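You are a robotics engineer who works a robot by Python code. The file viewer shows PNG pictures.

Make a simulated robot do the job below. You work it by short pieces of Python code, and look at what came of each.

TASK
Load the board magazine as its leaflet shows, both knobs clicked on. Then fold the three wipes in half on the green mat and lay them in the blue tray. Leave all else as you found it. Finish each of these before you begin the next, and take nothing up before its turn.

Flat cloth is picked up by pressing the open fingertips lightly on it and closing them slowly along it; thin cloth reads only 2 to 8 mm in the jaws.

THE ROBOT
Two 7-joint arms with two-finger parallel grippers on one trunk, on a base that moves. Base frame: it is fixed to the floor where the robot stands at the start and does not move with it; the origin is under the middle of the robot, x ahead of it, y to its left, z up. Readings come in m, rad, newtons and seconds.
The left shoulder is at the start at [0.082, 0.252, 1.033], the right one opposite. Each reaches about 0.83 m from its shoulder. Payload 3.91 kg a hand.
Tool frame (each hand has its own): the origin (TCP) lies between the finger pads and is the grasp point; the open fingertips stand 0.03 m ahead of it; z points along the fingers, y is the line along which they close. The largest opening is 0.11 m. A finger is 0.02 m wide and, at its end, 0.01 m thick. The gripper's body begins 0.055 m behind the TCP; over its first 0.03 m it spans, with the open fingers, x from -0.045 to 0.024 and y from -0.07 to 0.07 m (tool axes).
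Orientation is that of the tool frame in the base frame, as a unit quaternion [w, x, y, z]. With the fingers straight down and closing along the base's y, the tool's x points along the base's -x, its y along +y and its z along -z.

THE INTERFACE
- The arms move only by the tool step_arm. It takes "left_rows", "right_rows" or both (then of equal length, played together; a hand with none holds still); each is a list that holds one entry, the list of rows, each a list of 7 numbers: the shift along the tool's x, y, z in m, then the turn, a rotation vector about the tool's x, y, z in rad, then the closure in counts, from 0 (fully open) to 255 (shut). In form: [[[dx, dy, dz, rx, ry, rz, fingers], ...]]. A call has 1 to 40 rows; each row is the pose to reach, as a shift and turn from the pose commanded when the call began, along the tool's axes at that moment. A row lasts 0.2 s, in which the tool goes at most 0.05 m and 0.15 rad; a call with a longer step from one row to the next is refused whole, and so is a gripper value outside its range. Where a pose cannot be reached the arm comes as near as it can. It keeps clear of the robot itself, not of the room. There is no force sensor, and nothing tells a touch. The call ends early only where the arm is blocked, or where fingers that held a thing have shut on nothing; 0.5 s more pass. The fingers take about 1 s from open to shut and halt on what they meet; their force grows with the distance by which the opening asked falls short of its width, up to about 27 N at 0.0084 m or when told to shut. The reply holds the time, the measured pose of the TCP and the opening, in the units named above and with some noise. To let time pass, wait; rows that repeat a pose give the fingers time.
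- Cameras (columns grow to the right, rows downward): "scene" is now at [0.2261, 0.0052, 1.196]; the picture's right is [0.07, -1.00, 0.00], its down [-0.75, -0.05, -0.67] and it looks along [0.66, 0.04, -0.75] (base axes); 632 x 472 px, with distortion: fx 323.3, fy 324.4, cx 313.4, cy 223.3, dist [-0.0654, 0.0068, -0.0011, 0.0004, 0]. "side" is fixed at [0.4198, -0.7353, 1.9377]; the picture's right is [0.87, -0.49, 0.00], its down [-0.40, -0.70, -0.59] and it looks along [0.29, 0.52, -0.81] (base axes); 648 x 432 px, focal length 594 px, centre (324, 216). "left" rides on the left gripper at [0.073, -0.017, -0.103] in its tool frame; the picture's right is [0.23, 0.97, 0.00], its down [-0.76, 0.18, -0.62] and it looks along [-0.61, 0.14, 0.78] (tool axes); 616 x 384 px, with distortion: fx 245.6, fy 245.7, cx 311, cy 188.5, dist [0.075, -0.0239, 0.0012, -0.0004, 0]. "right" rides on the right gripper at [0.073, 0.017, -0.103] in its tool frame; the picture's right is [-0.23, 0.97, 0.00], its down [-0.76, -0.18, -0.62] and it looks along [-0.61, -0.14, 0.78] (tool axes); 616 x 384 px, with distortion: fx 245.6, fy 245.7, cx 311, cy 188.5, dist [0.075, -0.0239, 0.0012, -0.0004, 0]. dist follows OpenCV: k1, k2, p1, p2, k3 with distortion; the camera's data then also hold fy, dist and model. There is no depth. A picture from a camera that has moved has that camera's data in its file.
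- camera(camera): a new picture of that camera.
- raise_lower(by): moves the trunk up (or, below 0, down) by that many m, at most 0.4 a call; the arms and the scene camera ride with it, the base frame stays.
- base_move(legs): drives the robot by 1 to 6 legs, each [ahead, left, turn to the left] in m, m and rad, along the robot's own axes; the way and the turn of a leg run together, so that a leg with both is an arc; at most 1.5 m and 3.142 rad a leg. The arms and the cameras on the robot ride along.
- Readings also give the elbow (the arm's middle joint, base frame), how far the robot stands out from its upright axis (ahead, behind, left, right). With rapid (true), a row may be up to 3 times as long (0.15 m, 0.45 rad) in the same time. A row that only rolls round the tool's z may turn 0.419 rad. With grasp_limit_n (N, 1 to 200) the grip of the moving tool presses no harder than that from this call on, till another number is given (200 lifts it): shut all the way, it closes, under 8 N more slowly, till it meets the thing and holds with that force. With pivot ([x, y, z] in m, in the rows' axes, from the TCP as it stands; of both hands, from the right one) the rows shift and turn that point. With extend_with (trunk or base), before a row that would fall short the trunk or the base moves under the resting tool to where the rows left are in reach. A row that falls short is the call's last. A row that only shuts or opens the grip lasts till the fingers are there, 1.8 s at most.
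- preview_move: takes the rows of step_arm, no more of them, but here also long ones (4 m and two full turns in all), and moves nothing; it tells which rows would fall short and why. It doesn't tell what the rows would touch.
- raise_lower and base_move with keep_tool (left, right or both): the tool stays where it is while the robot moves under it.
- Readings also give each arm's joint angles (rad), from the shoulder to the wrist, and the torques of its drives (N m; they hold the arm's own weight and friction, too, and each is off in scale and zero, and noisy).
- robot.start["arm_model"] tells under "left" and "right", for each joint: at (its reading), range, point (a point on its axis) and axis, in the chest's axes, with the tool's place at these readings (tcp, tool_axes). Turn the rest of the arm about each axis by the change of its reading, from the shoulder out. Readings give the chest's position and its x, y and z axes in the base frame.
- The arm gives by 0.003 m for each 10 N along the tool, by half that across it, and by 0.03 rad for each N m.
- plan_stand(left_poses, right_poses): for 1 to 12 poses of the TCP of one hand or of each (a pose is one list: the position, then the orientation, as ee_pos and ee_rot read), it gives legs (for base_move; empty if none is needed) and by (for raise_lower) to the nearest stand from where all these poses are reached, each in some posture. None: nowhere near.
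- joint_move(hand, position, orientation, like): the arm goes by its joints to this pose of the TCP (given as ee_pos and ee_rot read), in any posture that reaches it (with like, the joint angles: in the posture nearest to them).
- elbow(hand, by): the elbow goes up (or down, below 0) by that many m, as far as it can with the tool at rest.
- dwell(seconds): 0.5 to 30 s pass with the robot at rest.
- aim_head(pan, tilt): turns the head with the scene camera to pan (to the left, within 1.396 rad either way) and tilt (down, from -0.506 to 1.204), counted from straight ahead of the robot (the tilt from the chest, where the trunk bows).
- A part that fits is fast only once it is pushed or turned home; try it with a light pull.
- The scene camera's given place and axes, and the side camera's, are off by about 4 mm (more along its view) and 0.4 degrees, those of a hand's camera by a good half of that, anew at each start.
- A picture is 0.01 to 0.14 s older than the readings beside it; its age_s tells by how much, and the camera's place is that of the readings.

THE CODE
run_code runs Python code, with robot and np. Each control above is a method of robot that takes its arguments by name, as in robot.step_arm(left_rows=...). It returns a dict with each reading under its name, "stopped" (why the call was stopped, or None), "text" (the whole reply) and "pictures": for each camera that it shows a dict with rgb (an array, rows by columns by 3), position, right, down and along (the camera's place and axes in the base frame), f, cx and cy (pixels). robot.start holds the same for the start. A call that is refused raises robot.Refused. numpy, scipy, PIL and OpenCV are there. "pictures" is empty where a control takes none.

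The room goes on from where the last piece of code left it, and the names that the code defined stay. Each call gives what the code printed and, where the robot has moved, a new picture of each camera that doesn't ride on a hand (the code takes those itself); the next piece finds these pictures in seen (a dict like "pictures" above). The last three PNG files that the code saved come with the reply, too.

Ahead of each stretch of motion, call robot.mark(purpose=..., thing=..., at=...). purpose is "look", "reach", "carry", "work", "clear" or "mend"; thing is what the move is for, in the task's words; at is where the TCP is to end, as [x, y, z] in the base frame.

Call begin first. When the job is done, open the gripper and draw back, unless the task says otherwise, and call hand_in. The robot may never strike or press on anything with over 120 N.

Request:
begin()

```text
The code runs in /workdir/runs/start0.
clock: 0.0
left_ee_pos: [0.4256, 0.0867, 1.0632]
left_ee_rot: [-0.003, -0.004, 1.0, -0.003]
left_grip_width: 0.1099
left_joint angles: [2.691, 0.482, -1.522, 1.819, 2.108, -1.724, 1.401]
left_joint torques: [19.54, -0.44, 4.44, -2.53, -0.02, -0.13, 0.05]
left_elbow: [0.3481, 0.38, 1.19]
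right_ee_pos: [0.3681, -0.2225, 1.0887]
right_ee_rot: [-0.004, 0.001, 1.0, -0.001]
right_grip_width: 0.1099
right_joint angles: [0.326, 2.412, 0.824, 2.066, -0.677, 1.496, -2.211]
right_joint torques: [7.98, 4.75, 5.29, -5.27, -0.02, 0.04, 0.06]
right_elbow: [0.1699, -0.4581, 1.281]
trunk travel left (down, up): [-0.294, 0.221]
robot x, y, heading: [-0.0003, 0.0008, 0.002]
stands out: [0.47, 0.32, 0.44, 0.54]
chest position: [0.0651, -0.0, 1.0441]
chest axes: [[0.8296, 0.0, -0.5584], [0.0, 1.0, 0.0], [0.5584, 0.0, 0.8296]]
head pan, tilt: [0.065, 0.843]
at 0 s; pictures: scene, side
```

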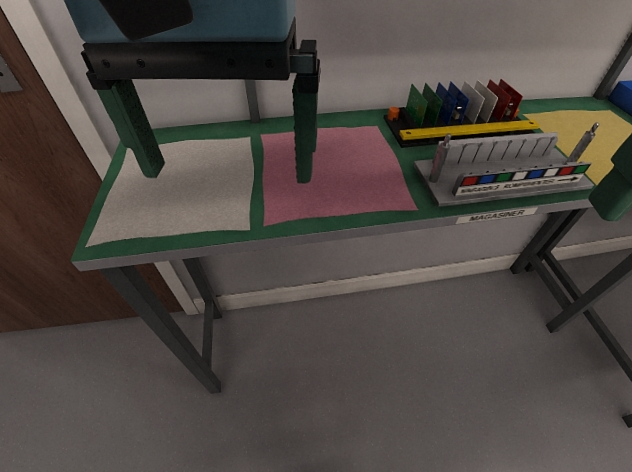

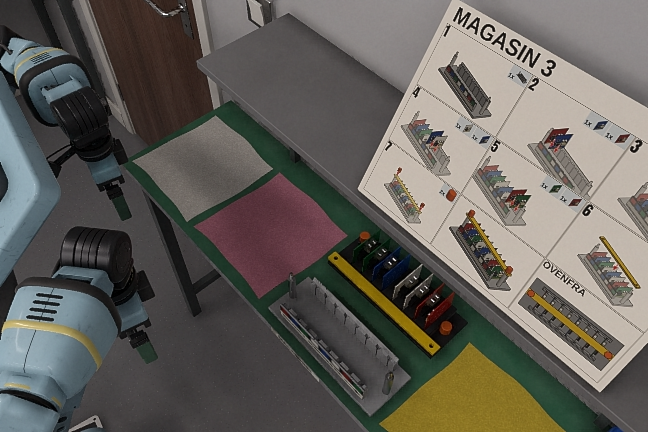

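```python
from PIL import Image
import cv2, json
print(robot.start.keys())
for k,v in robot.start.items():
    if k not in('pictures','text'): print(k, v)
def save(p,name,scale=2,crop=None):
    im=Image.fromarray(p['rgb'] if isinstance(p,dict) else p)
    if crop: im=im.crop(crop)
    im=im.resize((int(im.width*scale),int(im.height*scale)),Image.LANCZOS)
    im.save(name)
P=robot.start['pictures']
print({k:(v if k!='rgb' else v.shape) for k,v in P['scene'].items()})
save(P['side'],'side_leaf.png',4,(350,0,648,400))
L=robot.camera(camera='left'); R=robot.camera(camera='right')
print(L['text'])
save(L['pictures']['left'],'l.png'); save(R['pictures']['right'],'r.png')
```

```text
dict_keys(['stopped', 'text', 'clock', 'left_ee_pos', 'left_ee_rot', 'left_grip_width', 'left_joint angles', 'left_joint torques', 'left_elbow', 'right_ee_pos', 'right_ee_rot', 'right_grip_width', 'right_joint angles', 'right_joint torques', 'right_elbow', 'trunk travel left (down, up)', 'robot x, y, heading', 'stands out', 'chest position', 'chest axes', 'head pan, tilt', 'pictures', 'arm_model'])
stopped None
clock 0.0
left_ee_pos [0.4256, 0.0867, 1.0632]
left_ee_rot [-0.003, -0.004, 1.0, -0.003]
left_grip_width 0.1099
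left_joint angles [2.691, 0.482, -1.522, 1.819, 2.108, -1.724, 1.401]
left_joint torques [19.54, -0.44, 4.44, -2.53, -0.02, -0.13, 0.05]
left_elbow [0.3481, 0.38, 1.19]
right_ee_pos [0.3681, -0.2225, 1.0887]
right_ee_rot [-0.004, 0.001, 1.0, -0.001]
right_grip_width 0.1099
right_joint angles [0.326, 2.412, 0.824, 2.066, -0.677, 1.496, -2.211]
right_joint torques [7.98, 4.75, 5.29, -5.27, -0.02, 0.04, 0.06]
right_elbow [0.1699, -0.4581, 1.281]
trunk travel left (down, up) [-0.294, 0.221]
robot x, y, heading [-0.0003, 0.0008, 0.002]
stands out [0.47, 0.32, 0.44, 0.54]
chest position [0.0651, -0.0, 1.0441]
chest axes [[0.8296, 0.0, -0.5584], [0.0, 1.0, 0.0], [0.5584, 0.0, 0.8296]]
head pan, tilt [0.065, 0.843]
arm_model {'left': {'at': [2.69112, 0.48119, -1.52123, 1.81881, 2.10801, -1.72456, 1.4015], 'range': [[-1.15192, 2.96706], [-0.40143, 2.56563], [-2.56563, 2.56563], [0.03491, 2.51327], [-2.86234, 2.86234], [-2.00713, 2.00713], [-3.00197, 3.00197]], 'point': [[0.02, 0.182, 0.0], [0.02, 0.252, 0.0], [0.0585, 0.2982, 0.0797], [0.1532, 0.3795, 0.2787], [0.1712, 0.2909, 0.3276], [0.1831, 0.0879, 0.3753], [0.2136, 0.0876, 0.3295]], 'axis': [[0.0, -1.0, 0.0], [-0.9002, 0.0, 0.4354], [-0.386, -0.4629, -0.798], [0.9091, -0.0439, -0.4143], [-0.0572, 0.9719, -0.2285], [-0.8198, -0.1763, -0.5449], [-0.5544, 0.0055, 0.8323]], 'slides': [False, False, False, False, False, False, False], 'tcp': [0.2884, 0.0868, 0.2172], 'tool_axes': [[-0.8323, -0.008, -0.5543], [-0.0036, 1.0, -0.009], [0.5544, -0.0055, -0.8323]]}, 'right': {'at': [0.32725, 2.41152, 0.82397, 2.06595, -0.67771, 1.49522, -2.21186], 'range': [[-1.15192, 2.96706], [-0.40143, 2.56563], [-2.56563, 2.56563], [0.03491, 2.51327], [-2.86234, 2.86234], [-2.00713, 2.00713], [-3.00197, 3.00197]], 'point': [[0.02, -0.182, 0.0], [0.02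, -0.252, 0.0], [-0.0039, -0.3186, 0.0704], [-0.0451, -0.4576, 0.2553], [0.0087, -0.3889, 0.3096], [0.1218, -0.2222, 0.3649], [0.1521, -0.2223, 0.319]], 'axis': [[0.0, -1.0, 0.0], [-0.9469, 0.0, -0.3214], [-0.2395, -0.667, 0.7056], [-0.8406, 0.5061, 0.1931], [0.5413, 0.798, 0.2647], [-0.6675, 0.5993, -0.4419], [0.5508, -0.0021, -0.8347]], 'slides': [False, False, False, False, False, False, False], 'tcp': [0.2264, -0.2226, 0.2063], 'tool_axes': [[-0.8347, 0.0016, -0.5508], [0.0025, 1.0, -0.0008], [0.5508, -0.0021, -0.8347]]}}
{'position': array([0.2261, 0.0052, 1.196 ]), 'right': array([ 0.0653, -0.9979,  0.    ]), 'down': array([-0.7453, -0.0488, -0.665 ]), 'along': array([ 0.6636,  0.0434, -0.7469]), 'f': 323.3, 'cx': 313.4, 'cy': 223.3, 'fy': 324.4, 'dist': array([-0.0654,  0.0068, -0.0011,  0.0004,  0.    ]), 'model': 'radial', 'age_s': 0.022, 'rgb': (472, 632, 3)}
taken
at 0 s; pictures: side_leaf.png, l.png, r.png
```

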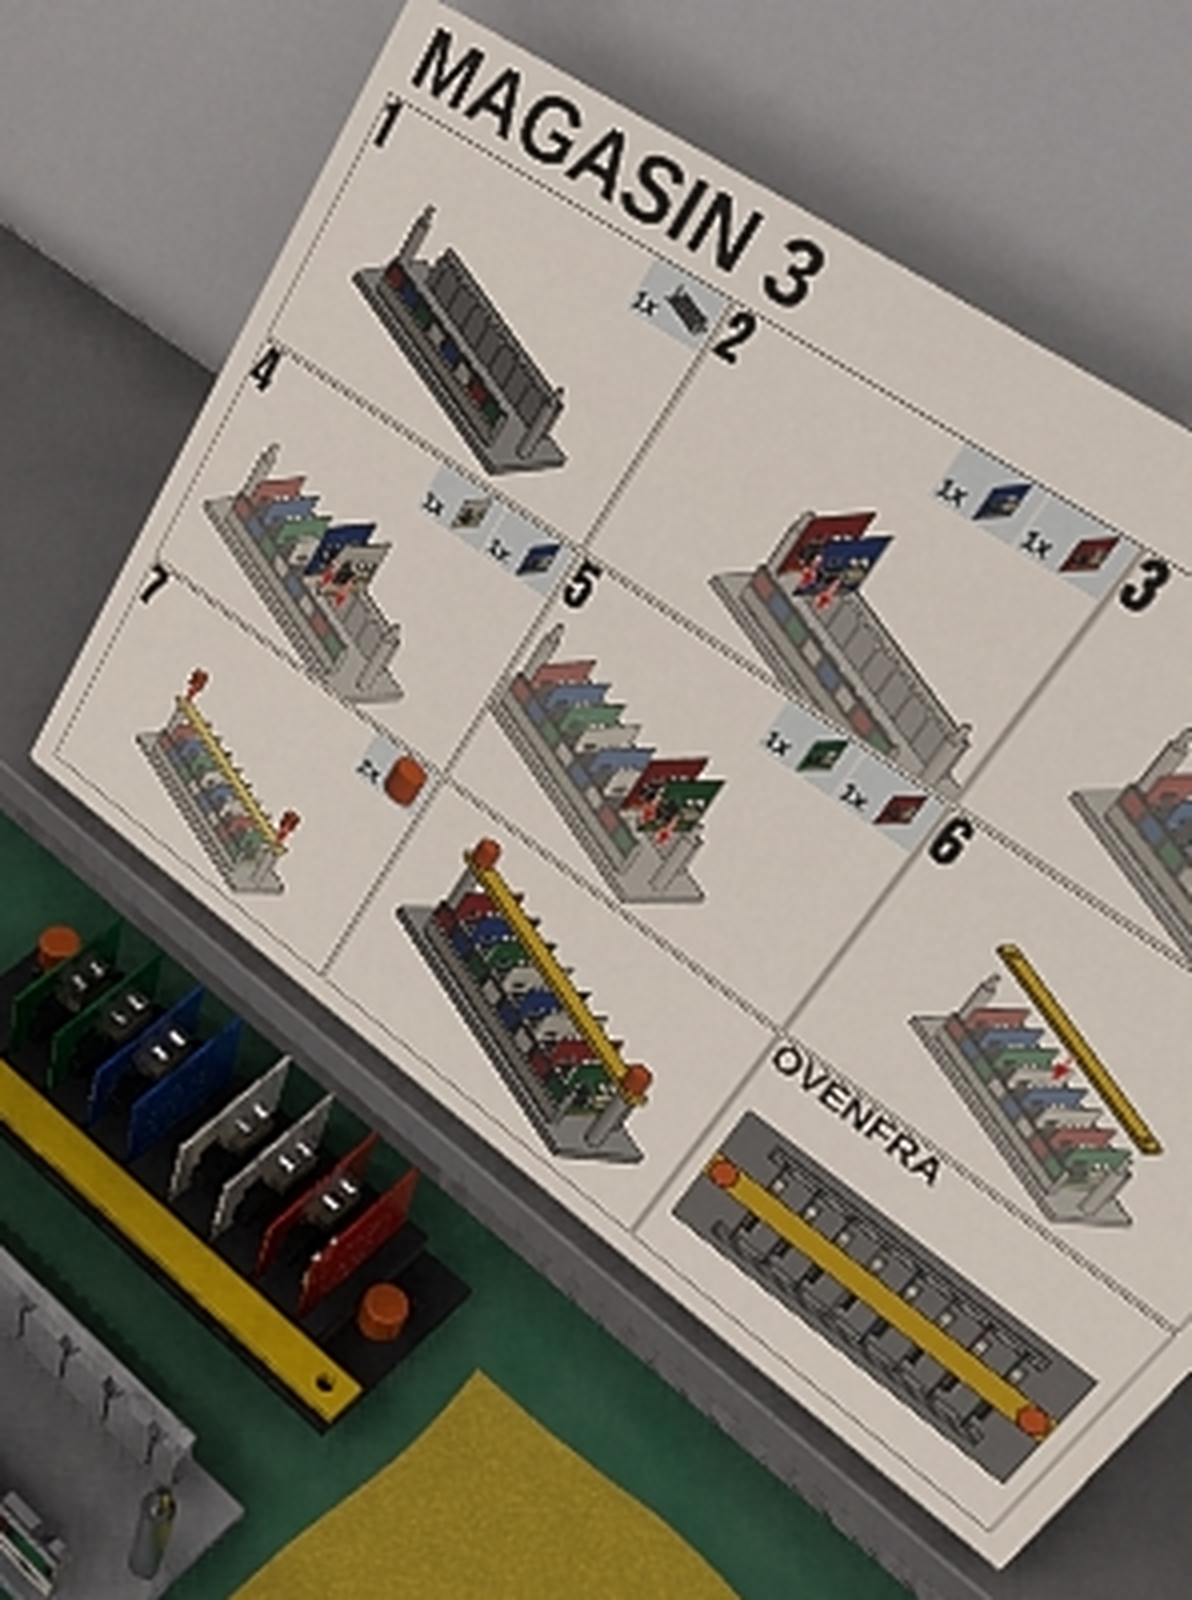

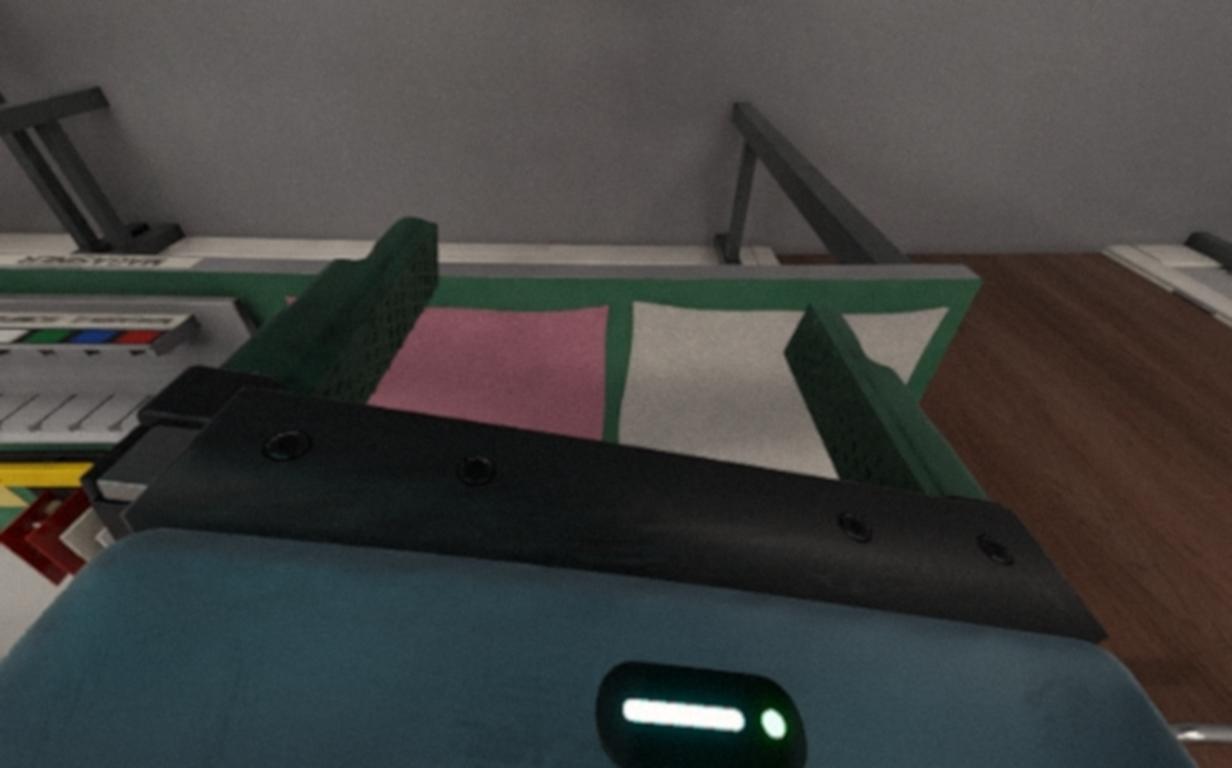

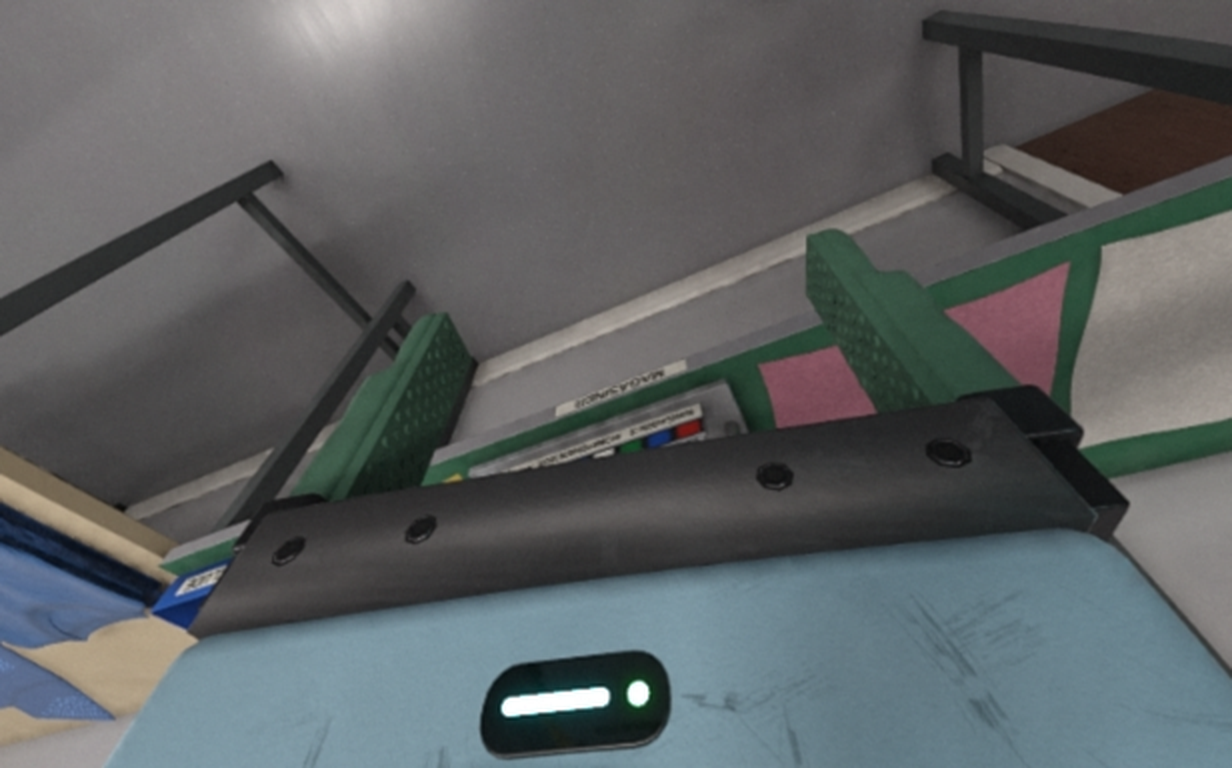

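```python
from scipy.spatial.transform import Rotation as Rot
def grab(cam,n=1):
    ps=[robot.camera(camera=cam)['pictures'][cam] for _ in range(n)]
    p=dict(ps[-1]); p['rgb']=np.clip(np.mean([q['rgb'].astype(float) for q in ps],0)+0.5,0,255).astype(np.uint8)
    for k in ('position','right','down','along'): p[k]=np.mean([q[k] for q in ps],0)
    return p
def Kd(p):
    K=np.array([[p['f'],0,p['cx']],[0,p.get('fy',p['f']),p['cy']],[0,0,1.]])
    return K,np.array(p.get('dist',np.zeros(5)),float)
def Rm(p):
    M=np.array([p['right'],p['down'],p['along']],float)
    U,_,Vt=np.linalg.svd(M); return U@Vt
def ray(p,u,v):
    K,d=Kd(p)
    x=cv2.undistortPointsIter(np.array([[[u,v]]],float),K,d,None,None,(3,100,1e-9))[0,0]
    r=Rm(p).T@np.array([x[0],x[1],1.]); return r/np.linalg.norm(r)
def onz(p,u,v,z):
    r=ray(p,u,v); o=np.array(p['position']); return o+r*(z-o[2])/r[2]
def proj(p,X):
    X=np.atleast_2d(np.array(X,float)); K,d=Kd(p)
    Xc=(X-np.array(p['position']))@Rm(p).T
    return cv2.projectPoints(Xc,np.zeros(3),np.zeros(3),K,d)[0][:,0]
def tri(*obs):
    A=np.zeros((3,3)); b=np.zeros(3); rs=[]
    for p,u,v in obs:
        r=ray(p,u,v); M=np.eye(3)-np.outer(r,r); A+=M; b+=M@np.array(p['position']); rs.append((M,np.array(p['position'])))
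    X=np.linalg.solve(A,b); return X,[float(np.linalg.norm(M@(X-o))) for M,o in rs]
def zoom(p,name,crop,scale,grid=10,gamma=1.0,pts=None):
    x0,y0,x1,y1=crop
    a=(p['rgb'] if isinstance(p,dict) else p)
    a=(255*(a/255.)**gamma).astype(np.uint8)
    im=Image.fromarray(a).crop(crop).resize(((x1-x0)*scale,(y1-y0)*scale),Image.BICUBIC)
    a=np.array(im)
    if grid:
        for x in range((x0+grid-1)//grid*grid,x1,grid):
            X=int((x-x0+.5)*scale); cv2.line(a,(X,0),(X,8),(0,255,255),1); cv2.putText(a,str(x),(X-12,22),0,0.38,(0,255,255),1)
            for y in range((y0+grid-1)//grid*grid,y1,grid):
                cv2.circle(a,(X,int((y-y0+.5)*scale)),1,(0,255,255),-1)
        for y in range((y0+grid-1)//grid*grid,y1,grid):
            Y=int((y-y0+.5)*scale); cv2.line(a,(0,Y),(8,Y),(0,255,255),1); cv2.putText(a,str(y),(10,Y+4),0,0.38,(0,255,255),1)
    if pts is not None:
        for u,v in pts: cv2.drawMarker(a,(int((u-x0+.5)*scale),int((v-y0+.5)*scale)),(255,0,255),cv2.MARKER_CROSS,9,1)
    Image.fromarray(a).save(name)
sc0=grab('scene',6); sd0=grab('side',8)
robot.mark(purpose='look',thing='leaflet and board magazine',at=[0.3681,-0.2225,1.0887])
r=robot.aim_head(pan=-0.62,tilt=0.35)
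print(r['text'])
sc1=grab('scene',6)
save(sc1,'a.png',2.5)
zoom(sd0,'b.png',(260,220,480,425),6)
```

```text
clock: 1.5
left_ee_pos: [0.4256, 0.0868, 1.0632]
left_ee_rot: [-0.003, -0.004, 1.0, -0.003]
left_grip_width: 0.1099
left_joint angles: [2.691, 0.482, -1.522, 1.819, 2.108, -1.724, 1.401]
left_joint torques: [19.41, -0.32, 4.27, -2.45, -0.03, -0.16, 0.04]
left_elbow: [0.3481, 0.38, 1.19]
right_ee_pos: [0.3681, -0.2225, 1.0887]
right_ee_rot: [-0.004, 0.001, 1.0, -0.001]
right_grip_width: 0.1099
right_joint angles: [0.326, 2.412, 0.824, 2.066, -0.677, 1.496, -2.211]
right_joint torques: [8.14, 4.78, 5.19, -5.39, -0.02, 0.05, 0.05]
right_elbow: [0.1699, -0.4581, 1.281]
trunk travel left (down, up): [-0.294, 0.221]
robot x, y, heading: [-0.0003, 0.0008, 0.002]
stands out: [0.47, 0.32, 0.44, 0.54]
chest position: [0.0651, -0.0, 1.0441]
chest axes: [[0.8296, 0.0, -0.5584], [0.0, 1.0, 0.0], [0.5584, 0.0, 0.8296]]
head pan, tilt: [-0.618, 0.351]
at 1 s; pictures: scene, side, a.png, b.png
```

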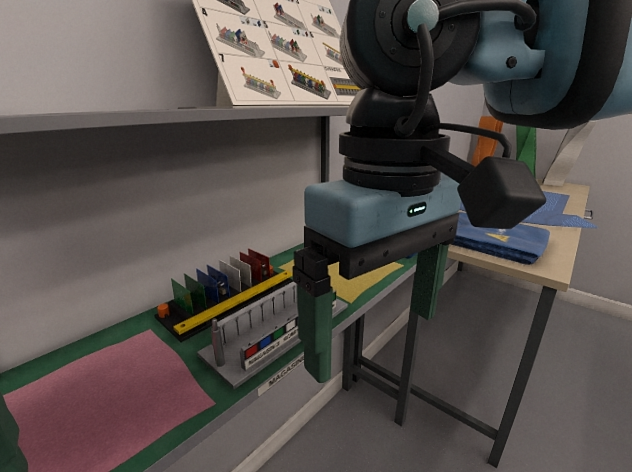

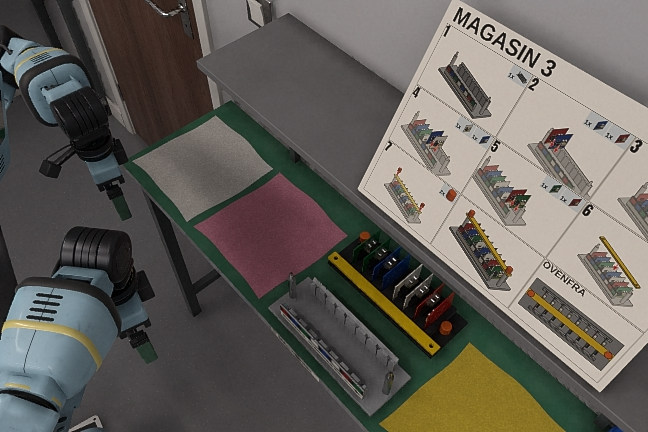

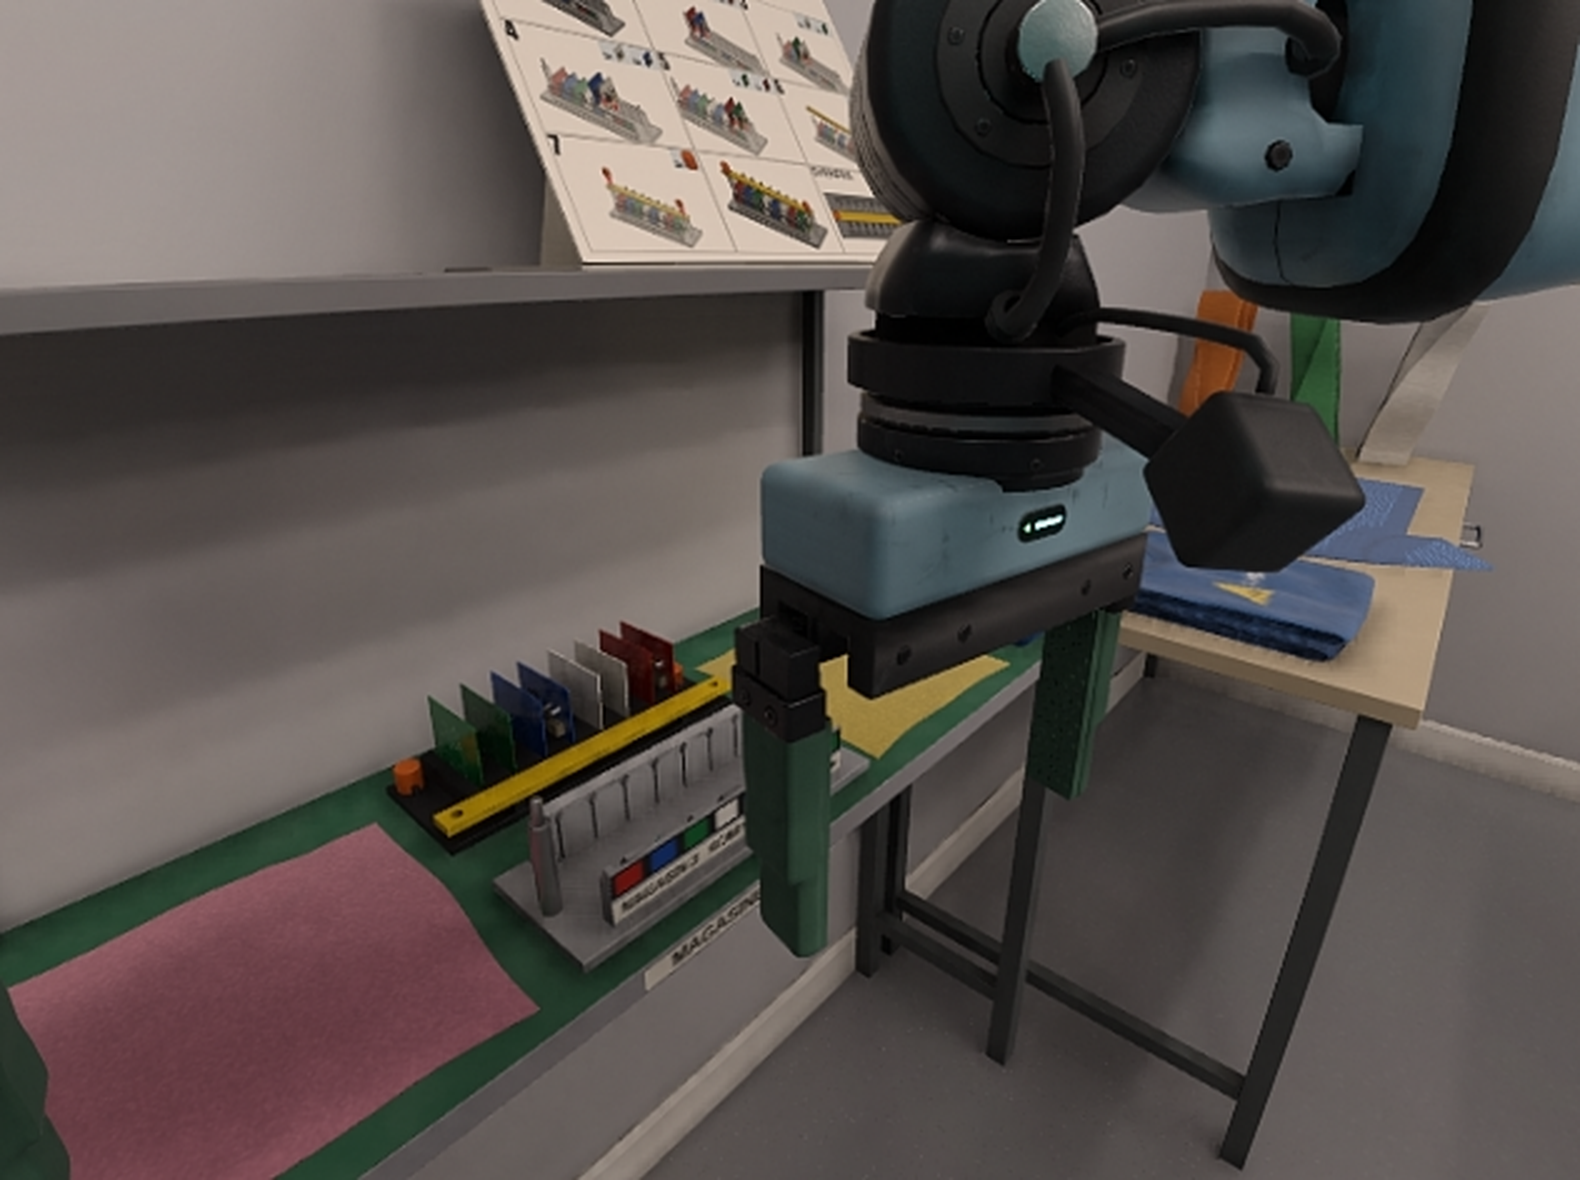

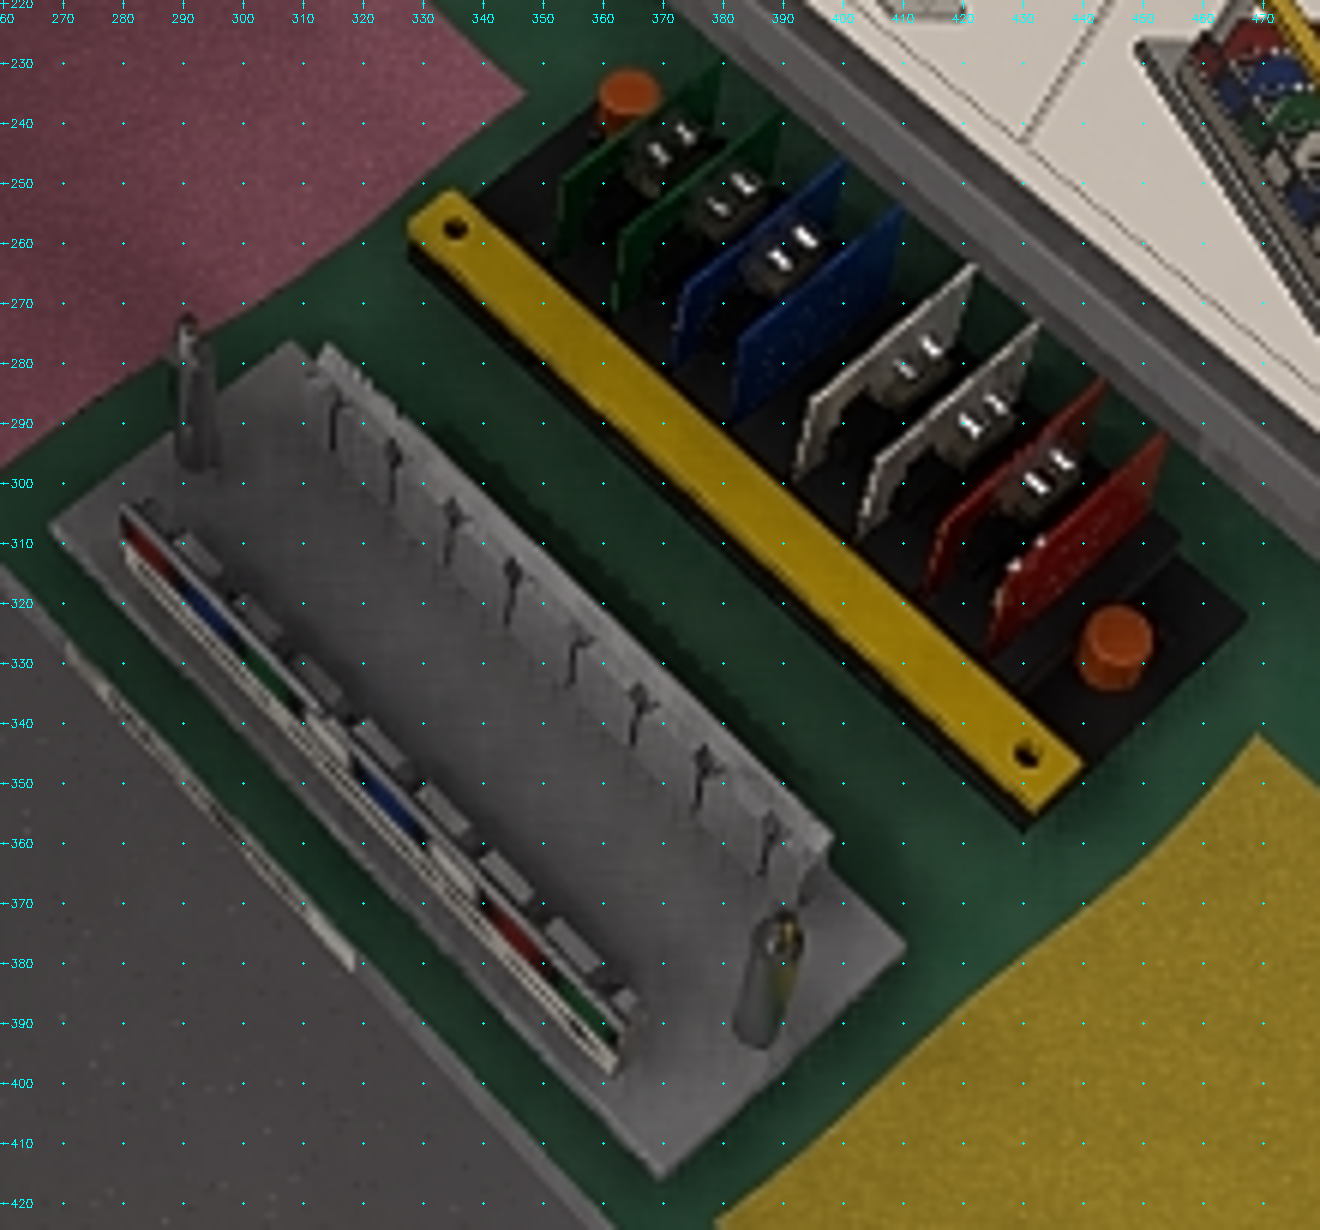

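```python
zoom(sc0,'a.png',(375,65,625,235),6,gamma=0.7)
zoom(sc1,'b.png',(140,235,360,405),6,gamma=0.7)
print({k:v for k,v in sc1.items() if k!='rgb'})
print({k:v for k,v in sd0.items() if k!='rgb'})
```

```text
{'position': array([ 0.2237, -0.0546,  1.2396]), 'right': array([-0.5796, -0.8149,  0.    ]), 'down': array([-0.2805,  0.1995, -0.9389]), 'along': array([ 0.7651, -0.5441, -0.3443]), 'f': 323.3, 'cx': 313.4, 'cy': 223.3, 'fy': 324.4, 'dist': array([-0.0654,  0.0068, -0.0011,  0.0004,  0.    ]), 'model': 'radial', 'age_s': 0.042}
{'position': array([ 0.4198, -0.7353,  1.9377]), 'right': array([ 0.871 , -0.4913,  0.    ]), 'down': array([-0.3961, -0.7022, -0.5917]), 'along': array([ 0.2907,  0.5153, -0.8062]), 'f': 593.5, 'cx': 324.0, 'cy': 216.0, 'age_s': 0.045}
at 1 s; pictures: a.png, b.png
```

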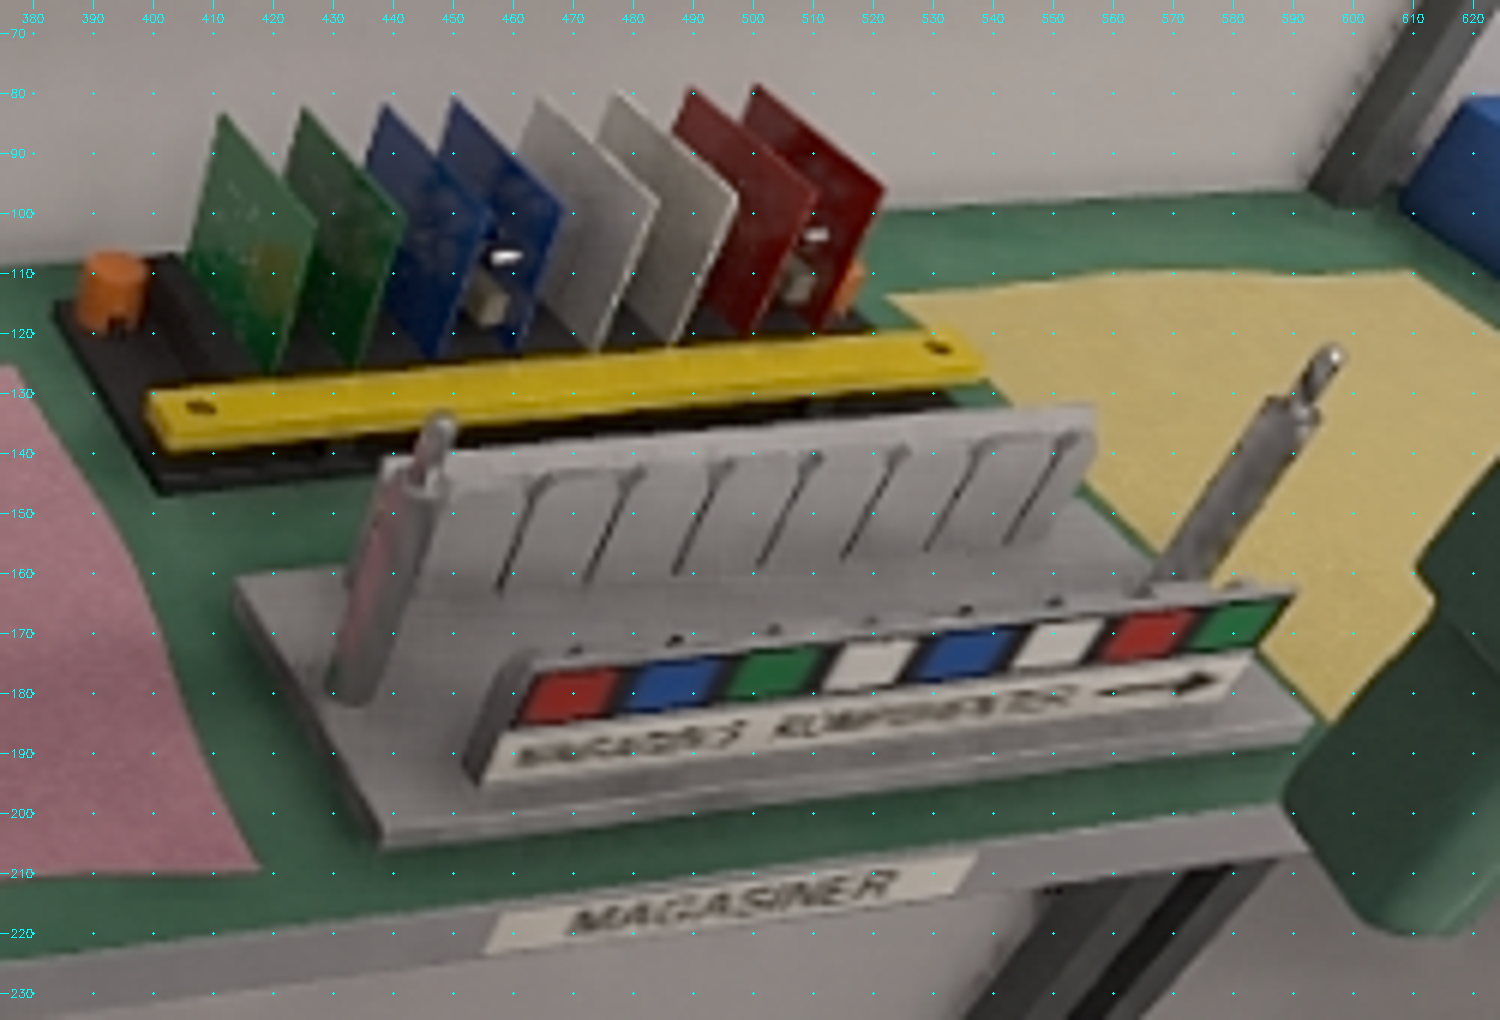

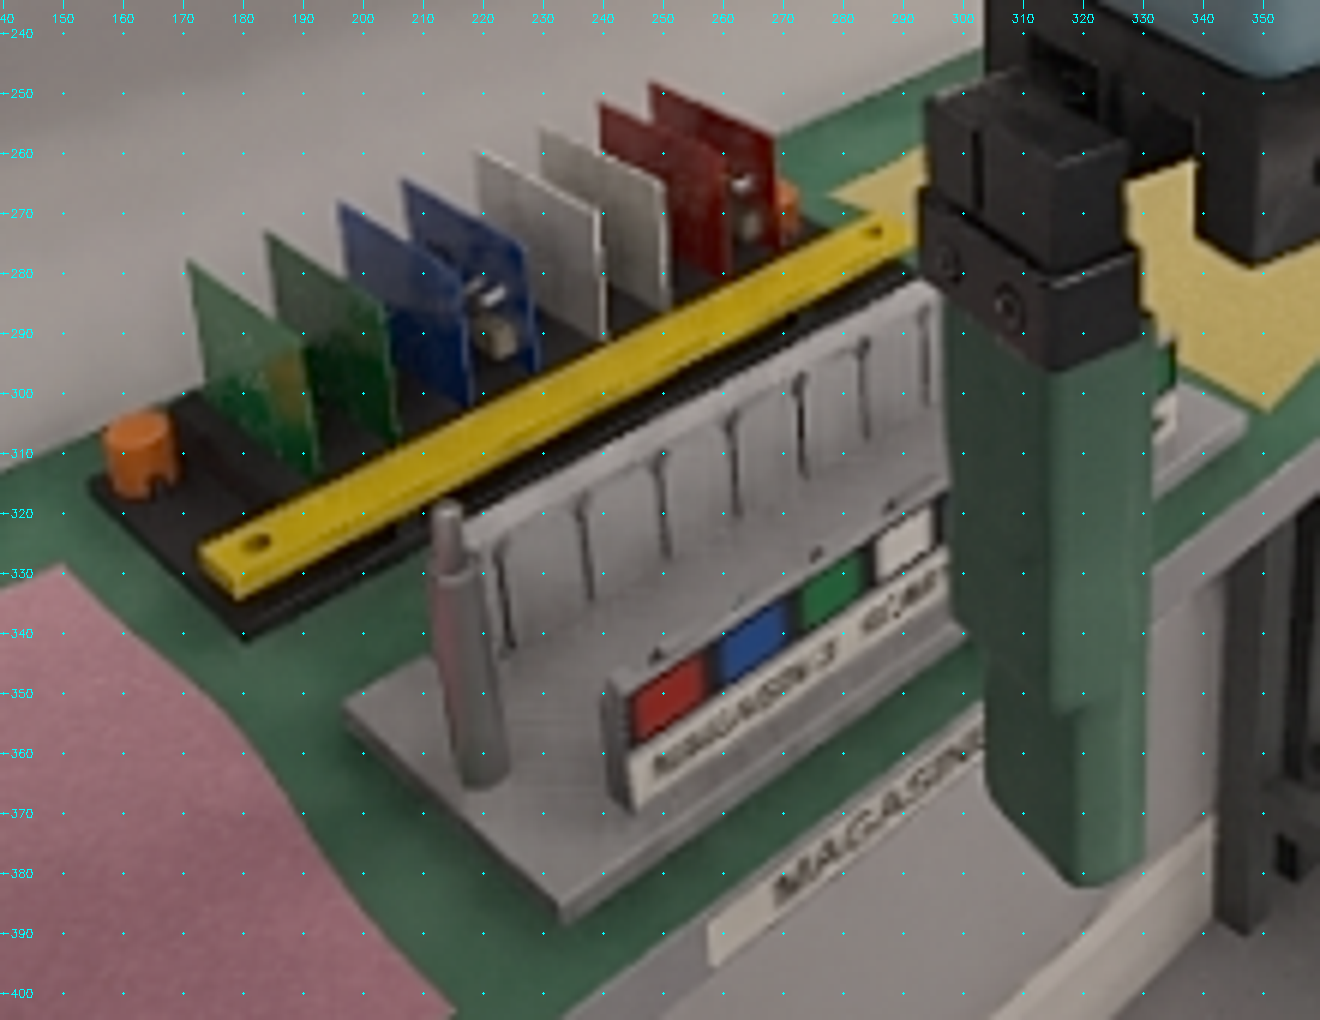

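```python
pts={
'holeL':[(sd0,335.5,257.5),(sc0,408,132.3),(sc1,182.3,324.7)],
'holeR':[(sd0,430.5,345),(sc0,530.7,122.3),(sc1,285.5,273)],
'postL':[(sd0,290.5,273.5),(sc0,448,135),(sc1,214,319.5)],
'postR':[(sd0,390.5,373),(sc0,596.5,123.5)],
'magFL':[(sd0,267.5,307),(sc0,438.5,203),(sc1,233.5,385.5)],
'magBL':[(sd0,308,276),(sc0,413.5,160.5),(sc1,196.5,352)],
'magFR':[(sd0,369.5,415),(sc0,594,184),(sc1,347.5,303.5)],
'knobL':[(sd0,364.3,234.5),(sc0,393.3,108.7),(sc1,162.7,305)],
'g1 far':[(sd0,379.5,229.5),(sc0,411.5,83),(sc1,171,277.5)],
'g1 near':[(sd0,353.5,250),(sc0,427.5,102),(sc1,190.5,292.5)],
'r2 far':[(sd0,453.5,291.5),(sc0,501,78.3),(sc1,248,248)],
'r2 near':[(sd0,427,316),(sc0,522,96),(sc1,268.5,257.5)],
'pinkFR':[(sd0,259,297.5),(sc0,417.5,209.5),(sc1,215.5,403.5)],
'pinkBR':[(sd0,347,235),(sc0,377,125.5),(sc1,150,328.5)],
'yelBL':[(sd0,469,341.5),(sc0,522,113.7),(sc1,277,267)],
'yelFL':[(sd0,378.5,423),(sc0,596,185),(sc1,351,303)],
'leafBL':[(sd0,358,189),(sc1,233,105)],
'matFL':[(sd0,123,166),(sc0,72,262)],
}
for k,o in pts.items():
    X,e=tri(*o); print(k,X.round(4),np.round(e,4))
```

```text
holeL [ 0.7824 -0.1439  0.8462] [0.0033 0.0021 0.0015]
holeR [ 0.8443 -0.4118  0.8463] [0.0039 0.0029 0.001 ]
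postL [ 0.6611 -0.173   0.9209] [0.0031 0.0019 0.0014]
postR [ 0.722  -0.4431  0.9208] [0.0033 0.0033]
magFL [ 0.6033 -0.1724  0.8318] [0.003  0.0023 0.0011]
magBL [ 0.7121 -0.1476  0.831 ] [0.0031 0.0027 0.0014]
magFR [ 0.6704 -0.4662  0.8322] [0.004  0.003  0.0017]
knobL [ 0.8675 -0.1248  0.8491] [0.0032 0.0024 0.001 ]
g1 far [ 0.8838 -0.1549  0.8979] [0.005  0.003  0.0021]
g1 near [ 0.8076 -0.1735  0.8962] [0.003  0.0032 0.0017]
r2 far [ 0.931  -0.3554  0.8974] [0.0043 0.0026 0.0021]
r2 near [ 0.8545 -0.3732  0.8965] [0.0045 0.0032 0.0019]
pinkFR [ 0.5979 -0.1393  0.8209] [0.0012 0.0017 0.0013]
pinkBR [ 0.8435 -0.0911  0.8209] [0.0028 0.0022 0.0013]
yelBL [ 0.9274 -0.4354  0.8202] [0.0048 0.0024 0.0029]
yelFL [ 0.6802 -0.4841  0.8212] [0.0046 0.0044 0.0007]
leafBL [ 0.7425 -0.2675  1.2393] [0.0023 0.0023]
matFL [0.4631 0.3723 0.8141] [0.005 0.005]
at 1 s; pictures: none, as the robot has not moved
```

```python
th=np.arctan2(0.061,0.270)
U=np.array([np.cos(th),np.sin(th),0]); V=np.array([-np.sin(th),np.cos(th),0]); Z=np.array([0,0,1.])
def uvz(X): X=np.array(X); return np.array([X@U,X@V,X@Z]).T
def xyz(u,v=None,z=None):
    if v is None: u,v,z=u
    return u*U+v*V+z*Z
print(np.degrees(th))
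for k,o in pts.items():
    X,e=tri(*o); print(k,uvz(X).round(4))
for nm,(u,v) in {'shelfFL':(196,62),'shelfBL':(290,14),'front2':(300,148),'front3':(590,408)}.items():
    print(nm,uvz(onz(sd0,u,v,1.235)).round(3))
for nm,(u,v) in {'matFL':(123,166),'matBL':(231,101),'matF':(360,422),'whFL':(132,162),'whBL':(216,115),'whBR':(273,169),'whFR':(187,222),'pkFL':(195,226),'pkBL':(280,173)}.items():
    print(nm,uvz(onz(sd0,u,v,0.82)).round(3))
def onu(p,a,b,u0):
    r=ray(p,a,b); o=np.array(p['position']); return o+r*(u0-o@U)/(r@U)
for a,b in [(0,116),(0,134),(200,108),(200,122),(340,106),(340,116)]:
    print(uvz(onu(sc1,a,b,0.645)).round(3))
for a,b in [(0,372),(140,313),(290,248)]: print('back',uvz(onz(sc1,a,b,0.82)).round(3))
for a,b in [(593,96),(608,100),(610,110)]: print('sc0',uvz(onz(sc0,a,b,0.82)).round(3))
for a,b in [(213,392),(222,318),(548,330),(513,272)]: print('legs',uvz(onz(sc0,a,b,0.0)).round(3))
for a,b in [(496,466),(400,424),(347,390)]: print('legs1',uvz(onz(sc1,a,b,0.0)).round(3))
zoom(sd0,'a.png',(180,0,420,200),5,grid=20)
zoom(sd0,'b.png',(370,150,560,310),8,grid=0)
zoom(sd0,'c.png',(500,90,648,380),5,grid=0)
```

```text
12.730868789806394
holeL [ 0.7315 -0.3128  0.8462]
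holeR [ 0.7328 -0.5878  0.8463]
postL [ 0.6067 -0.3144  0.9209]
postR [ 0.6066 -0.5913  0.9208]
magFL [ 0.5505 -0.3011  0.8318]
magBL [ 0.6621 -0.3009  0.831 ]
magFR [ 0.5512 -0.6025  0.8322]
knobL [ 0.8187 -0.3129  0.8491]
g1 far [ 0.8279 -0.3459  0.8979]
g1 near [ 0.7495 -0.3472  0.8962]
r2 far [ 0.8298 -0.5518  0.8974]
r2 near [ 0.7512 -0.5524  0.8965]
pinkFR [ 0.5525 -0.2676  0.8209]
pinkBR [ 0.8027 -0.2747  0.8209]
yelBL [ 0.8086 -0.6291  0.8202]
yelFL [ 0.5568 -0.6221  0.8212]
leafBL [ 0.6653 -0.4245  1.2393]
matFL [0.5338 0.2611 0.8141]
shelfFL [ 0.654 -0.015  1.235]
shelfBL [ 0.873 -0.019  1.235]
front2 [ 0.656 -0.301  1.235]
front3 [ 0.638 -0.849  1.235]
matFL [0.531 0.249 0.82 ]
matBL [0.871 0.256 0.82 ]
matF [ 0.528 -0.599  0.82 ]
whFL [0.554 0.245 0.82 ]
whBL [0.809 0.24  0.82 ]
whBR [ 0.801 -0.01   0.82 ]
whFR [ 0.551 -0.001  0.82 ]
pkFL [ 0.558 -0.023  0.82 ]
pkBL [ 0.806 -0.031  0.82 ]
[ 0.645 -0.131  1.236]
[ 0.645 -0.127  1.219]
[ 0.645 -0.352  1.237]
[ 0.645 -0.35   1.218]
[ 0.645 -0.677  1.238]
[ 0.645 -0.677  1.218]
back [ 0.875 -0.035  0.82 ]
back [ 0.873 -0.281  0.82 ]
back [ 0.875 -0.74   0.82 ]
sc0 [ 0.877 -0.89   0.82 ]
sc0 [ 0.853 -0.918  0.82 ]
sc0 [ 0.806 -0.881  0.82 ]
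legs [0.561 0.252 0.   ]
legs [0.835 0.226 0.   ]
legs [ 0.571 -1.04   0.   ]
legs [ 0.846 -1.047  0.   ]
legs1 [ 0.202 -1.119  0.   ]
legs1 [ 0.565 -1.047  0.   ]
legs1 [ 0.839 -1.044  0.   ]
at 1 s; pictures: a.png, b.png, c.png
```

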